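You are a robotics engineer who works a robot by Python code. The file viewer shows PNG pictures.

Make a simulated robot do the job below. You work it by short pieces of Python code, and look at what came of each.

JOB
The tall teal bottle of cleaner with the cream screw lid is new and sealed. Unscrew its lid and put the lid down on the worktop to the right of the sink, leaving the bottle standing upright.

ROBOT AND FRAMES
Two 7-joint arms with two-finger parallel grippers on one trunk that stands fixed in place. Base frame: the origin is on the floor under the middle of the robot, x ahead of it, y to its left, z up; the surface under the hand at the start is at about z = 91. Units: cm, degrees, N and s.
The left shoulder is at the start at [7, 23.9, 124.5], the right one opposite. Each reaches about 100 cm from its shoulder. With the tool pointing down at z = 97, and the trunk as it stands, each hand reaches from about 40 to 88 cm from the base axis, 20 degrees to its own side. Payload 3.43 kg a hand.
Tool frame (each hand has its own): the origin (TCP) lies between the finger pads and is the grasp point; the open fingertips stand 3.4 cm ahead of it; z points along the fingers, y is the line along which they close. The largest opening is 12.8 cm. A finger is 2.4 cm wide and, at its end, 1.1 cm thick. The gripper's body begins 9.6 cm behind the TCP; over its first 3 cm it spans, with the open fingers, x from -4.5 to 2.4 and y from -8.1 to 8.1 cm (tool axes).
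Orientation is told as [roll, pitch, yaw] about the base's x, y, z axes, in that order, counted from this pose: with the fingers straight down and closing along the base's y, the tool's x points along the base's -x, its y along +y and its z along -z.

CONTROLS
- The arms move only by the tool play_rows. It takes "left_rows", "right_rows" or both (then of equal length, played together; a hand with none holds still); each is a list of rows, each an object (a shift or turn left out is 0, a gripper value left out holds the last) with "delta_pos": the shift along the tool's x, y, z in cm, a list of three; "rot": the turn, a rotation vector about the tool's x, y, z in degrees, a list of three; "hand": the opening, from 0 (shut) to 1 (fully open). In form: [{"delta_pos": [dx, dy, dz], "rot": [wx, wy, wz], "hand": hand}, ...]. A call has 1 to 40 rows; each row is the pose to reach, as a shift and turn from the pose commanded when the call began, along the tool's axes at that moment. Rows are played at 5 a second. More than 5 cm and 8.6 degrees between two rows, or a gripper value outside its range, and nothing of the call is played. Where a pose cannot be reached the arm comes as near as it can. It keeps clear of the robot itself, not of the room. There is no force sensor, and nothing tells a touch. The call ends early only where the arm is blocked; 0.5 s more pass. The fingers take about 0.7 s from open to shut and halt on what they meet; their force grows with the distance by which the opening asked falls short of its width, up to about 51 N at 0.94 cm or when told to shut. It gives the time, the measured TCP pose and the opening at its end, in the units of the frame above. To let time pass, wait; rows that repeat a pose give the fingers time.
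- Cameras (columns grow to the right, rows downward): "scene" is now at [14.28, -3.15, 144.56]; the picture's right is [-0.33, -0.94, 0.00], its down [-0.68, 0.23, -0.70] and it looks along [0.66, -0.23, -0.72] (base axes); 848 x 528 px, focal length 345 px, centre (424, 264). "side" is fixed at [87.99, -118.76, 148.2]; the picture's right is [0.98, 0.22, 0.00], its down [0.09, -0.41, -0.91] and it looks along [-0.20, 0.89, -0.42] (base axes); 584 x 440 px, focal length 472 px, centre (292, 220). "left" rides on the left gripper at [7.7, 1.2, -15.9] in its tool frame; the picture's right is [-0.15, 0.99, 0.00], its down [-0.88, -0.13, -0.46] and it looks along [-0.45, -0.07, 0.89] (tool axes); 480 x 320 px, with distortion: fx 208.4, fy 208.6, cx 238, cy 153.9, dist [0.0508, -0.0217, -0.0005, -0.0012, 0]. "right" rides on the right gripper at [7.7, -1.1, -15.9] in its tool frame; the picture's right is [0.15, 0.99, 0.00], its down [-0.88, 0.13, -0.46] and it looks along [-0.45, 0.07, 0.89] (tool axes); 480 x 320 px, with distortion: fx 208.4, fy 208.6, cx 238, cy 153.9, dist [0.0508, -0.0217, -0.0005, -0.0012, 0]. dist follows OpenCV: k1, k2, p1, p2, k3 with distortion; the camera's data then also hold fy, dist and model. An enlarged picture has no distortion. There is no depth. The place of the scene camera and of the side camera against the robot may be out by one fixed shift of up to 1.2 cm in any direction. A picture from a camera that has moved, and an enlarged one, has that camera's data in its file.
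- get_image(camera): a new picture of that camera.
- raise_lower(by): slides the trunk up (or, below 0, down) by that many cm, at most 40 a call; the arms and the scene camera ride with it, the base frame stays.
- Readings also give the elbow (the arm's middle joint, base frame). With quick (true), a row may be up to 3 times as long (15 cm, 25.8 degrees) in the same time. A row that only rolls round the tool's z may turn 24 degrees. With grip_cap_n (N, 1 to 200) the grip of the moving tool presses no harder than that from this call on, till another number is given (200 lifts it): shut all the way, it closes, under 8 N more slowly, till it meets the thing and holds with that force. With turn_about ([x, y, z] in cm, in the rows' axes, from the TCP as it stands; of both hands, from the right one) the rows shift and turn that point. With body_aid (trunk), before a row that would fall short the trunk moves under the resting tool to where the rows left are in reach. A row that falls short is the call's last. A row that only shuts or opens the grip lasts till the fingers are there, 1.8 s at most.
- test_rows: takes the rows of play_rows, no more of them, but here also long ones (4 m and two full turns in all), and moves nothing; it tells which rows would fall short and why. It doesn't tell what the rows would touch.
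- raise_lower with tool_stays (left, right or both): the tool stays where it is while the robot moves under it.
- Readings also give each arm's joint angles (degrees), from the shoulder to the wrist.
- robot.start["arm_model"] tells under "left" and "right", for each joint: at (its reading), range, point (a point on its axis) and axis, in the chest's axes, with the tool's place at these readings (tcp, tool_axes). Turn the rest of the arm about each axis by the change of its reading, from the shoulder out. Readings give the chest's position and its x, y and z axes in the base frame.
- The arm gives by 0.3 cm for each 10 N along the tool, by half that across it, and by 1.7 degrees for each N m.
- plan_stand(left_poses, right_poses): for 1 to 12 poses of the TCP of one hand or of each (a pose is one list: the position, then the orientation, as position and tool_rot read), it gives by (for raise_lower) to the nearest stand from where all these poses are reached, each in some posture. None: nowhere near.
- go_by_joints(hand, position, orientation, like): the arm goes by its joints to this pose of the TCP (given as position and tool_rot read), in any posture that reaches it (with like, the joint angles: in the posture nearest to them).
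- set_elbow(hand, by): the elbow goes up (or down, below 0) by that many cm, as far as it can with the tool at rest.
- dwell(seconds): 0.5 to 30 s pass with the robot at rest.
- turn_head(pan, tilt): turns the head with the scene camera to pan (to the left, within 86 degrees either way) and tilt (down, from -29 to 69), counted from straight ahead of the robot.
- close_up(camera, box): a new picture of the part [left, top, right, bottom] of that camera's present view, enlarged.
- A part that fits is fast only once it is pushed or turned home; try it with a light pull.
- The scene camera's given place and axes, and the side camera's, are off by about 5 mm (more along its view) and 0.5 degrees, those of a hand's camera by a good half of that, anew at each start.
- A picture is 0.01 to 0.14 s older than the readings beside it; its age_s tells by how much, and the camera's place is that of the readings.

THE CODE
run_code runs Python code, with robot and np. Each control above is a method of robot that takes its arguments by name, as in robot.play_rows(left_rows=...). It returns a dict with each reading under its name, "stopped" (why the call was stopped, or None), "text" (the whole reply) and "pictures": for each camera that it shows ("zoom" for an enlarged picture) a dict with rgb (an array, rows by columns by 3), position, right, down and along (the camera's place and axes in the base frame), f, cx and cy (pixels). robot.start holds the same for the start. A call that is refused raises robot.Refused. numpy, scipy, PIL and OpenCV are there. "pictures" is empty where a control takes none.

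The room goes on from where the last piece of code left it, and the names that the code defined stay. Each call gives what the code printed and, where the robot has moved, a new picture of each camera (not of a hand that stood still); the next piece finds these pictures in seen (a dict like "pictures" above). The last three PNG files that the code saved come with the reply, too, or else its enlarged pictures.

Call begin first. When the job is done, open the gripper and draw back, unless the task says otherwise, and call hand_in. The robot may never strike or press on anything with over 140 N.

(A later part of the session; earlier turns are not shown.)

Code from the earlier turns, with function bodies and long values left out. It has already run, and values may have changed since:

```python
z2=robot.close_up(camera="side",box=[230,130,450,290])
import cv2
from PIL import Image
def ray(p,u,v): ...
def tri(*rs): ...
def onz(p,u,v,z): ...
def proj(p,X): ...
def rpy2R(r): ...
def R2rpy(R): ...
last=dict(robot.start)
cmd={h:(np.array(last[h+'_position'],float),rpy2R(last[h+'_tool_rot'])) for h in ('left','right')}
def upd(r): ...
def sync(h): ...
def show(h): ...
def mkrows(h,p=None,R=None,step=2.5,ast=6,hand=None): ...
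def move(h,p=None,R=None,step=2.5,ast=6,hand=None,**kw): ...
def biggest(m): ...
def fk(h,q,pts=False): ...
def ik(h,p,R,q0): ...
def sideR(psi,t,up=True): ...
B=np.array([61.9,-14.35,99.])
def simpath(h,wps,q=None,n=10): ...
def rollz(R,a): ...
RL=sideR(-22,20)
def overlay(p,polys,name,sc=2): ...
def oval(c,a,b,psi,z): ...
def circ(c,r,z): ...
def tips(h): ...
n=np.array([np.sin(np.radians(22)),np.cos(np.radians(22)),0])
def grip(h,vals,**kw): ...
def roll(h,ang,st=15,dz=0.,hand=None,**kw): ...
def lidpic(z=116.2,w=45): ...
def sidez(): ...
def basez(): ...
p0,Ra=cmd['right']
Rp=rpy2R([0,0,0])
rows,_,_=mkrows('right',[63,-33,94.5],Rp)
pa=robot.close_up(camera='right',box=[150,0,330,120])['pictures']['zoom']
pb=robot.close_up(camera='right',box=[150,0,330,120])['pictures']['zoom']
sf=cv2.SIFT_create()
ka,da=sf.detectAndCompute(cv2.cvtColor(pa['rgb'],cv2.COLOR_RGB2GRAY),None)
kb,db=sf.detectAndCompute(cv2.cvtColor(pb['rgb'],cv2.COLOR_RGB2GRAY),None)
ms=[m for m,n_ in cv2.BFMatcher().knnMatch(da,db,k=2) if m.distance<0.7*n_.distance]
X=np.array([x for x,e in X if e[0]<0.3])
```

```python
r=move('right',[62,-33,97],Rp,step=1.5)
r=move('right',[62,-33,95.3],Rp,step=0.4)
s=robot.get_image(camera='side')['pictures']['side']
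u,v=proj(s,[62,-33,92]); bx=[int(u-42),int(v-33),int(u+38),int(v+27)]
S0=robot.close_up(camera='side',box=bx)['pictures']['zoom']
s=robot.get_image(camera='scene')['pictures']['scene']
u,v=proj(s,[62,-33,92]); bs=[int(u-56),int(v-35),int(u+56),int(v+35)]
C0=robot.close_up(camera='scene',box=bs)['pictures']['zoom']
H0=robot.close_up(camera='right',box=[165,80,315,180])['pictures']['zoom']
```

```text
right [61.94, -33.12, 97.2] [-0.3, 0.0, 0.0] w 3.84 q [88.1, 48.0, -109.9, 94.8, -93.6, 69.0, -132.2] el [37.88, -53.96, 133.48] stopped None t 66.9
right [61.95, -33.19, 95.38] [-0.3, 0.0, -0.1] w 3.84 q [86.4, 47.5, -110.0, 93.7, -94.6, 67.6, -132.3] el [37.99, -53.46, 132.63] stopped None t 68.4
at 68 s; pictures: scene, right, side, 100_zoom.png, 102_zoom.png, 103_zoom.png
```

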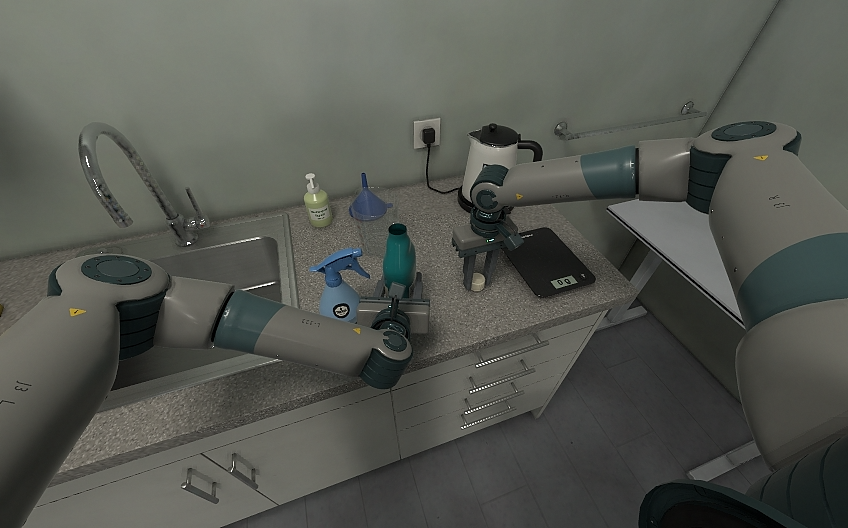

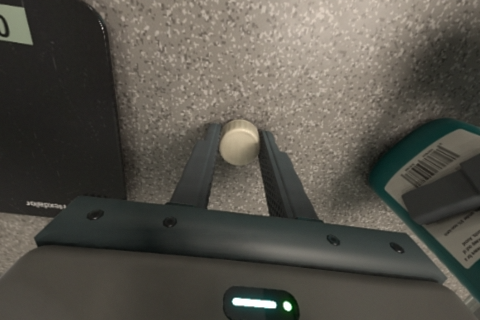

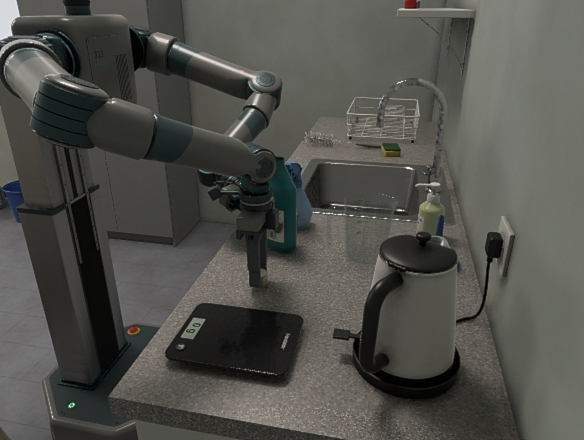

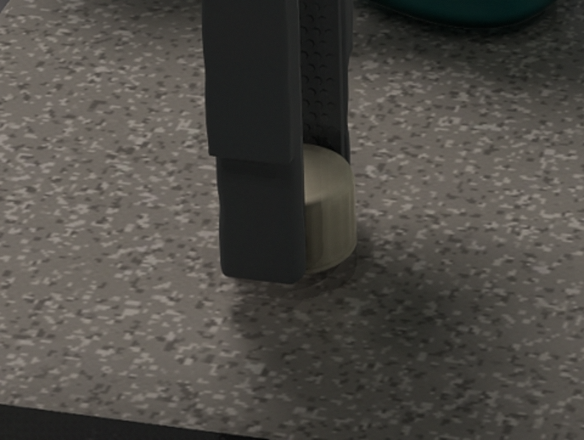

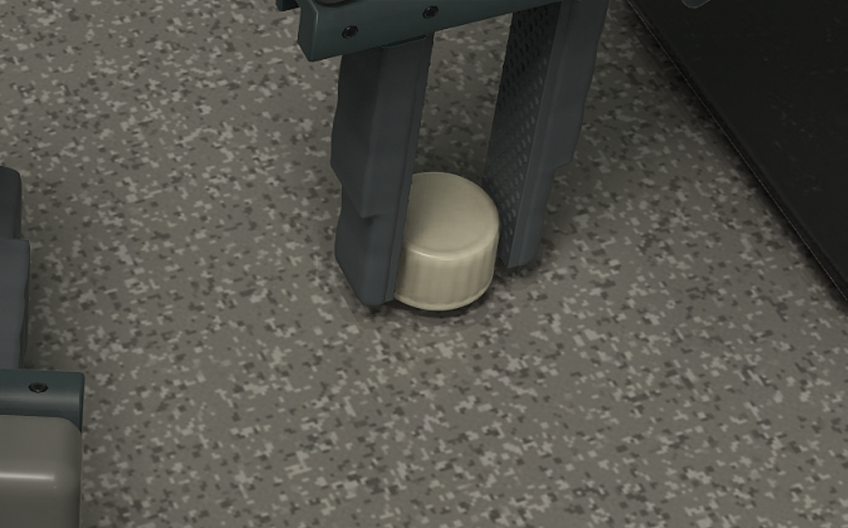

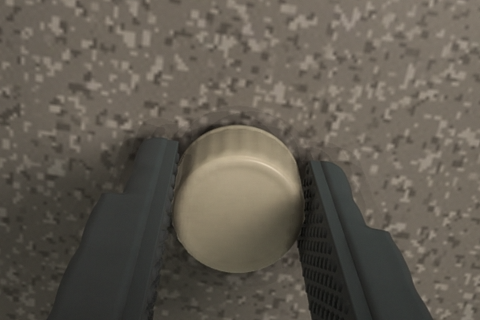

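```python
def shift(a,b,box):
    g=lambda x:cv2.cvtColor(x,cv2.COLOR_RGB2GRAY).astype(np.float32)
    x0,y0,x1,y1=box
    m=cv2.matchTemplate(g(b),g(a)[y0:y1,x0:x1],cv2.TM_CCOEFF_NORMED); _,s,_,l=cv2.minMaxLoc(m)
    return l[0]-x0,l[1]-y0,round(s,2)
SS=[S0['rgb']]
for z in (95.05,94.8,94.6):
    r=move('right',[62,-33,z],Rp)
    S=robot.close_up(camera='side',box=bx)['pictures']['zoom']['rgb']; SS.append(S)
    print(z,'lid',shift(SS[0],S,(306,135,365,200)),'finger',shift(SS[0],S,(195,130,290,185)))
Image.fromarray(np.hstack([s[110:340,190:400] for s in SS])).resize((1260,345),Image.LANCZOS).save('ov.png')
```

```text
right [61.78, -33.02, 95.19] [-0.3, 0.0, -0.1] w 3.84 q [86.2, 47.5, -110.1, 93.7, -94.7, 67.4, -132.3] el [37.93, -53.7, 131.99] stopped None t 68.9
95.05 lid (-3, 7, 0.98) finger (-3, 8, 0.97)
right [62.01, -33.04, 94.9] [-0.3, 0.0, -0.1] w 3.84 q [85.9, 47.4, -110.1, 93.4, -94.9, 67.2, -132.4] el [37.99, -53.58, 132.08] stopped None t 69.6
94.8 lid (-1, 17, 0.97) finger (-1, 18, 0.97)
right [61.97, -33.05, 94.79] [-0.2, 0.0, -0.1] w 3.84 q [85.8, 47.4, -110.1, 93.3, -94.9, 67.1, -132.5] el [37.99, -53.58, 132.08] stopped None t 70.1
94.6 lid (0, 19, 0.97) finger (0, 20, 0.97)
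at 70 s; pictures: scene, right, side, ov.png
```

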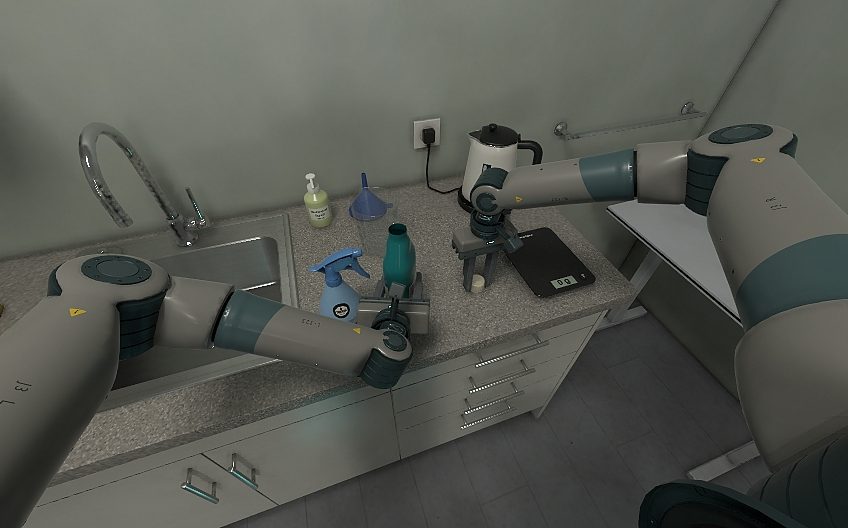

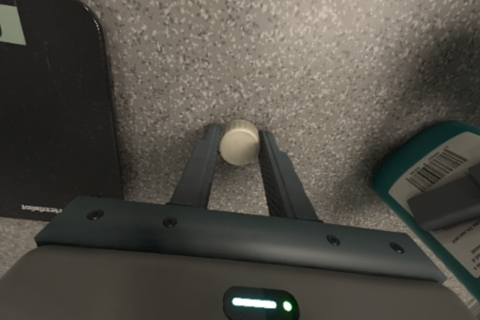

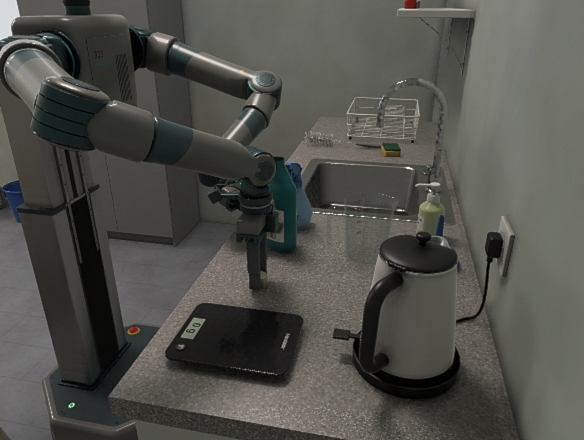

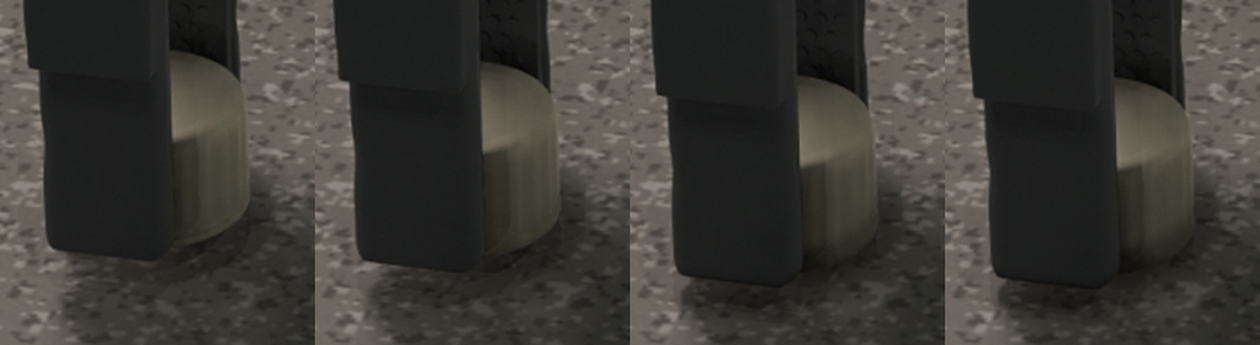

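```python
r=grip('right',[0.36,0.45,0.55])
r=move('right',[62,-33,101],Rp,step=1)
r=move('right',[58,-37,124],Rp,step=2.5)
z=robot.close_up(camera='scene',box=[300,200,540,350])
```

```text
right [62.09, -33.17, 94.63] [0.1, 0.2, -0.1] w 7.03 q [85.6, 47.4, -110.0, 93.0, -94.7, 66.9, -132.7] el [38.04, -53.25, 132.0] stopped None t 71.5
right [62.01, -33.17, 101.15] [0.1, 0.2, -0.1] w 7.03 q [90.9, 49.4, -107.7, 96.7, -91.6, 73.0, -132.4] el [37.31, -54.51, 134.86] stopped None t 73.4
right [58.01, -37.07, 123.93] [0.2, 0.2, -0.1] w 7.03 q [112.7, 56.9, -102.4, 102.4, -76.7, 93.9, -135.3] el [31.33, -58.09, 144.58] stopped None t 75.8
at 76 s; pictures: scene, right, side, 115_zoom.png
```

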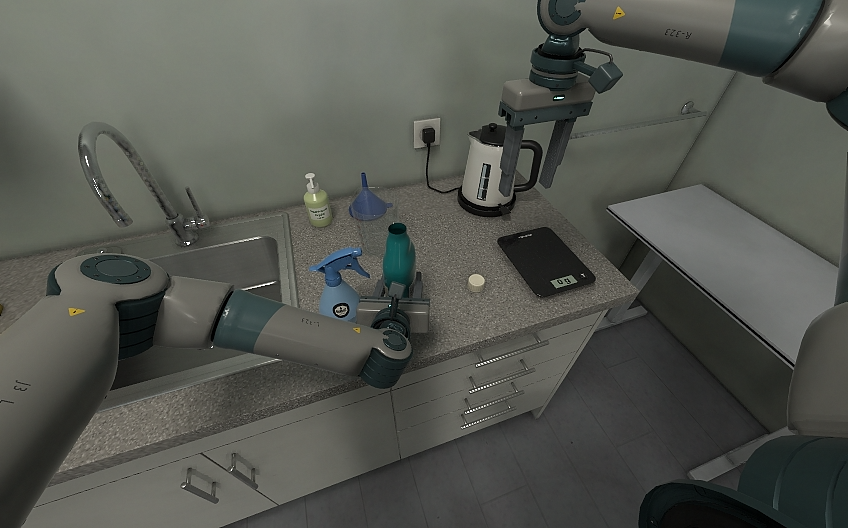

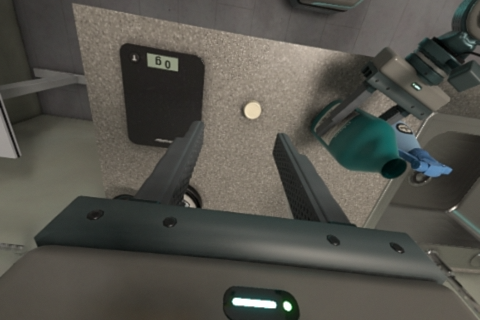

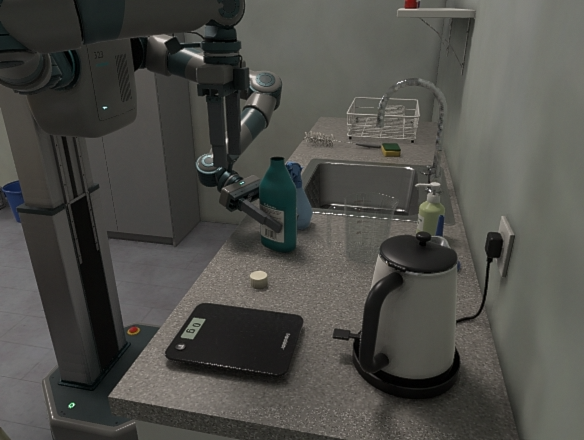

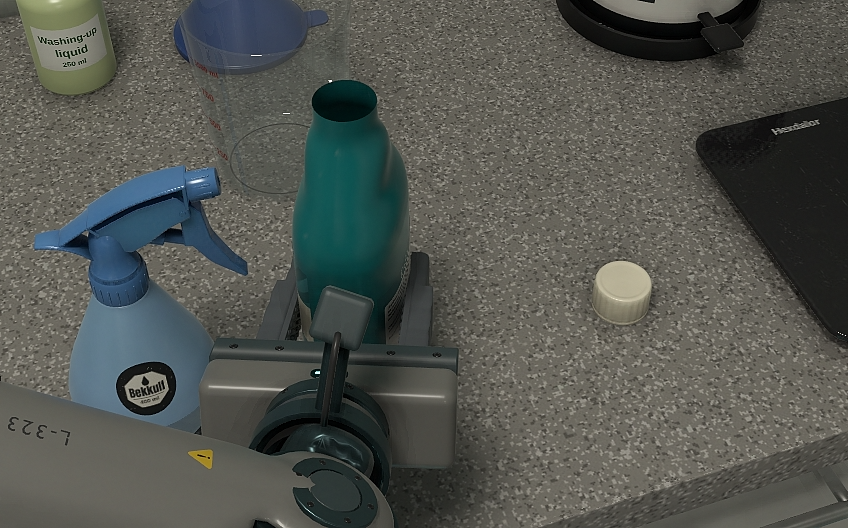

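```python
r=grip('left',[0,0],grip_cap_n=10)
r=grip('left',[0.52,0.6,0.68])
if last['left_width']>8.3:
    r=move('left',B+0.2*n-5*RL[:,2],RL,step=0.8)
    r=move('left',B+0.2*n-13*RL[:,2],RL,step=1.3)
```

```text
left [62.05, -14.58, 99.24] [0.2, 70.0, 158.3] w 6.11 q [76.2, 2.5, -121.1, 103.1, -5.8, -79.5, -65.6] el [48.14, 23.13, 123.29] stopped None t 76.9
left [62.1, -14.32, 99.34] [0.1, 70.0, 157.9] w 8.72 q [76.4, 2.5, -121.0, 103.3, -5.5, -79.6, -65.8] el [48.51, 22.87, 123.68] stopped None t 78.3
left [57.64, -12.62, 100.93] [-0.2, 69.8, 157.9] w 8.72 q [76.4, 4.1, -121.1, 112.7, -6.2, -87.5, -66.8] el [48.13, 23.85, 123.65] stopped None t 80.3
left [50.6, -9.7, 103.74] [-0.1, 69.9, 157.9] w 8.72 q [75.9, 4.6, -121.9, 126.3, -7.3, -100.9, -67.9] el [48.17, 24.64, 123.3] stopped None t 82.8
at 83 s; pictures: scene, left, side
```

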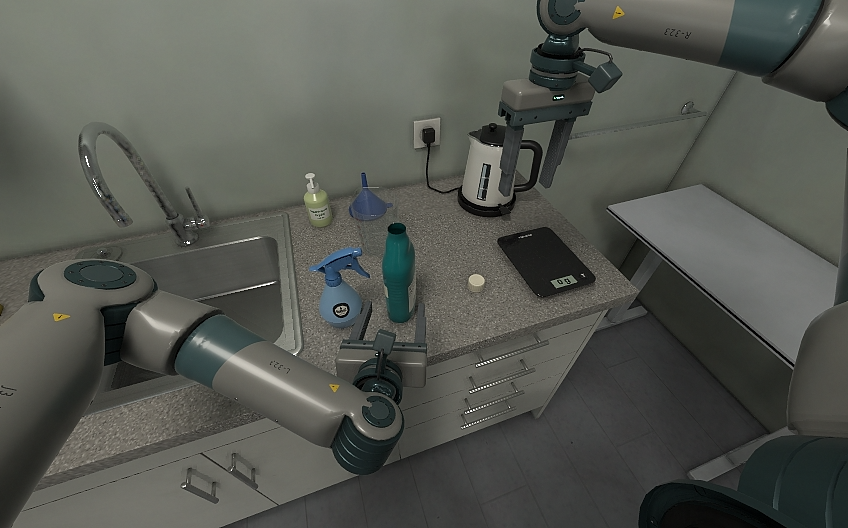

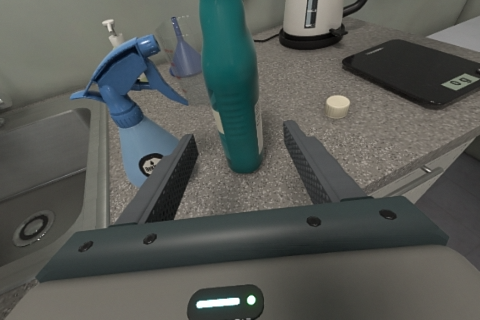

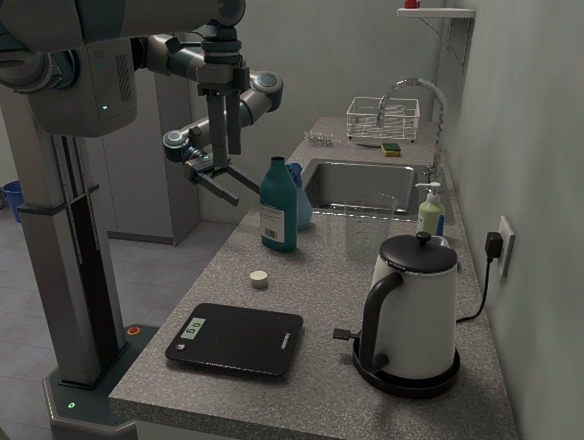

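```python
for p_,R_ in [([50,-2,116],sideR(-22,38)),([57,16,126],sideR(-22,60))]:
    rows,_,_=mkrows('left',p_,R_)
    t=robot.test_rows(left_rows=rows)['text']; print(t)
    if 'every row' not in t: break
    r=move('left',p_,R_,step=2,ast=4)
    if r['stopped']: break
r=upd(robot.play_rows(left_rows=[{'hand':1.0}],right_rows=[{'hand':1.0}])); show('left'); show('right')
robot.dwell(seconds=2)
e=robot.close_up(camera='side',box=[230,130,450,290])['pictures']['zoom']
Image.fromarray(np.hstack([z2['pictures']['zoom']['rgb'],e['rgb']])).save('ov.png')
```

```text
every row is in reach
left [50.04, -2.19, 116.0] [0.0, 52.1, 158.1] w 8.72 q [92.9, 17.6, -103.1, 142.7, 31.3, -94.6, -74.2] el [49.0, 33.95, 136.68] stopped None t 84.9
every row is in reach
left [56.96, 16.05, 126.16] [-0.1, 30.3, 157.8] w 8.72 q [110.6, 47.3, -95.1, 128.2, 80.4, -73.9, -118.0] el [36.34, 53.15, 146.09] stopped None t 87.6
left [57.01, 16.03, 126.15] [-0.1, 30.2, 157.8] w 12.78 q [111.1, 47.2, -96.0, 128.2, 80.4, -73.3, -117.9] el [36.61, 52.75, 146.31] stopped None t 88.5
right [58.02, -36.99, 123.87] [0.1, 0.3, -0.1] w 12.79 q [112.5, 57.0, -102.4, 102.3, -76.8, 93.8, -135.5] el [31.31, -58.28, 144.76] stopped None t 88.5
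at 91 s; pictures: scene, right, left, side, ov.png
```

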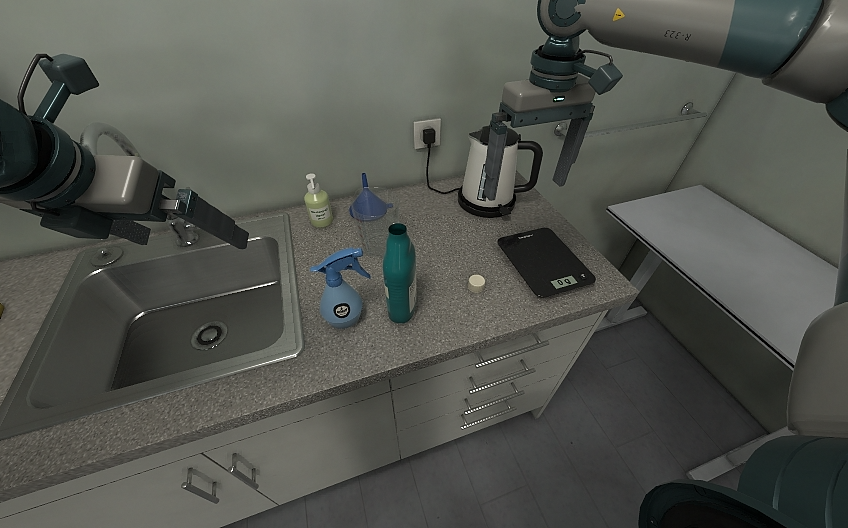

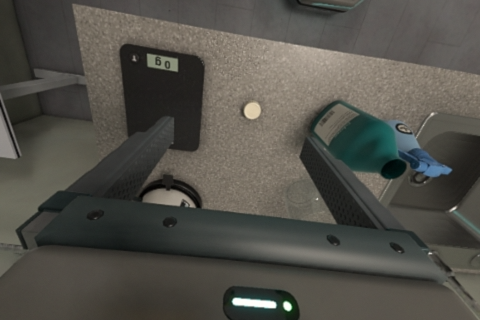

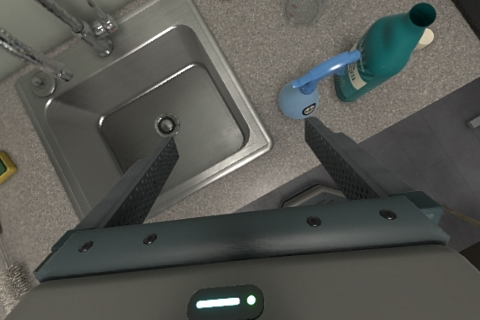

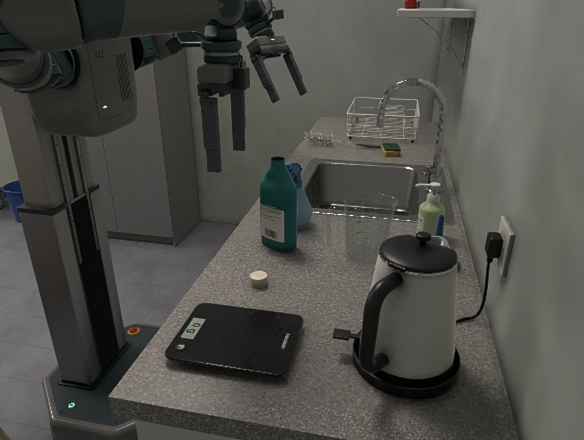

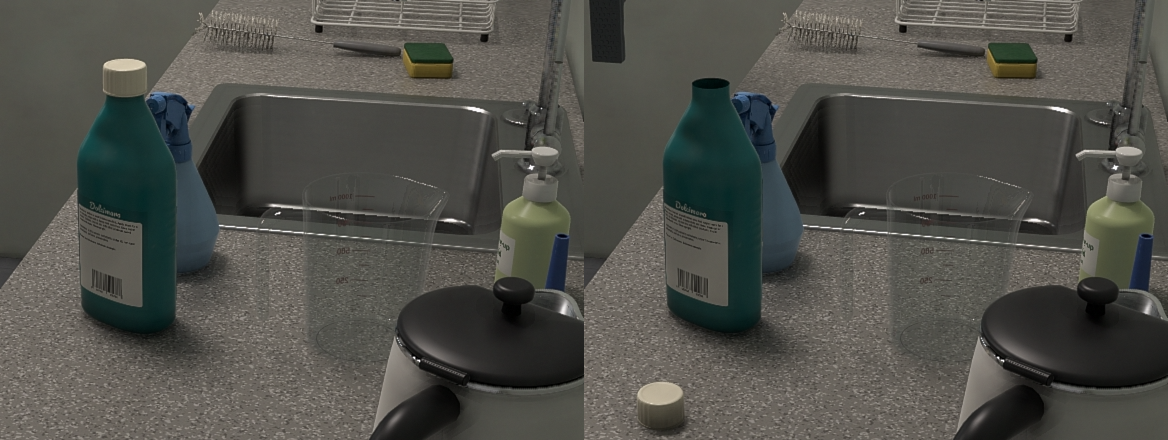

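Request:
hand_in()

```text
Handed in.
```

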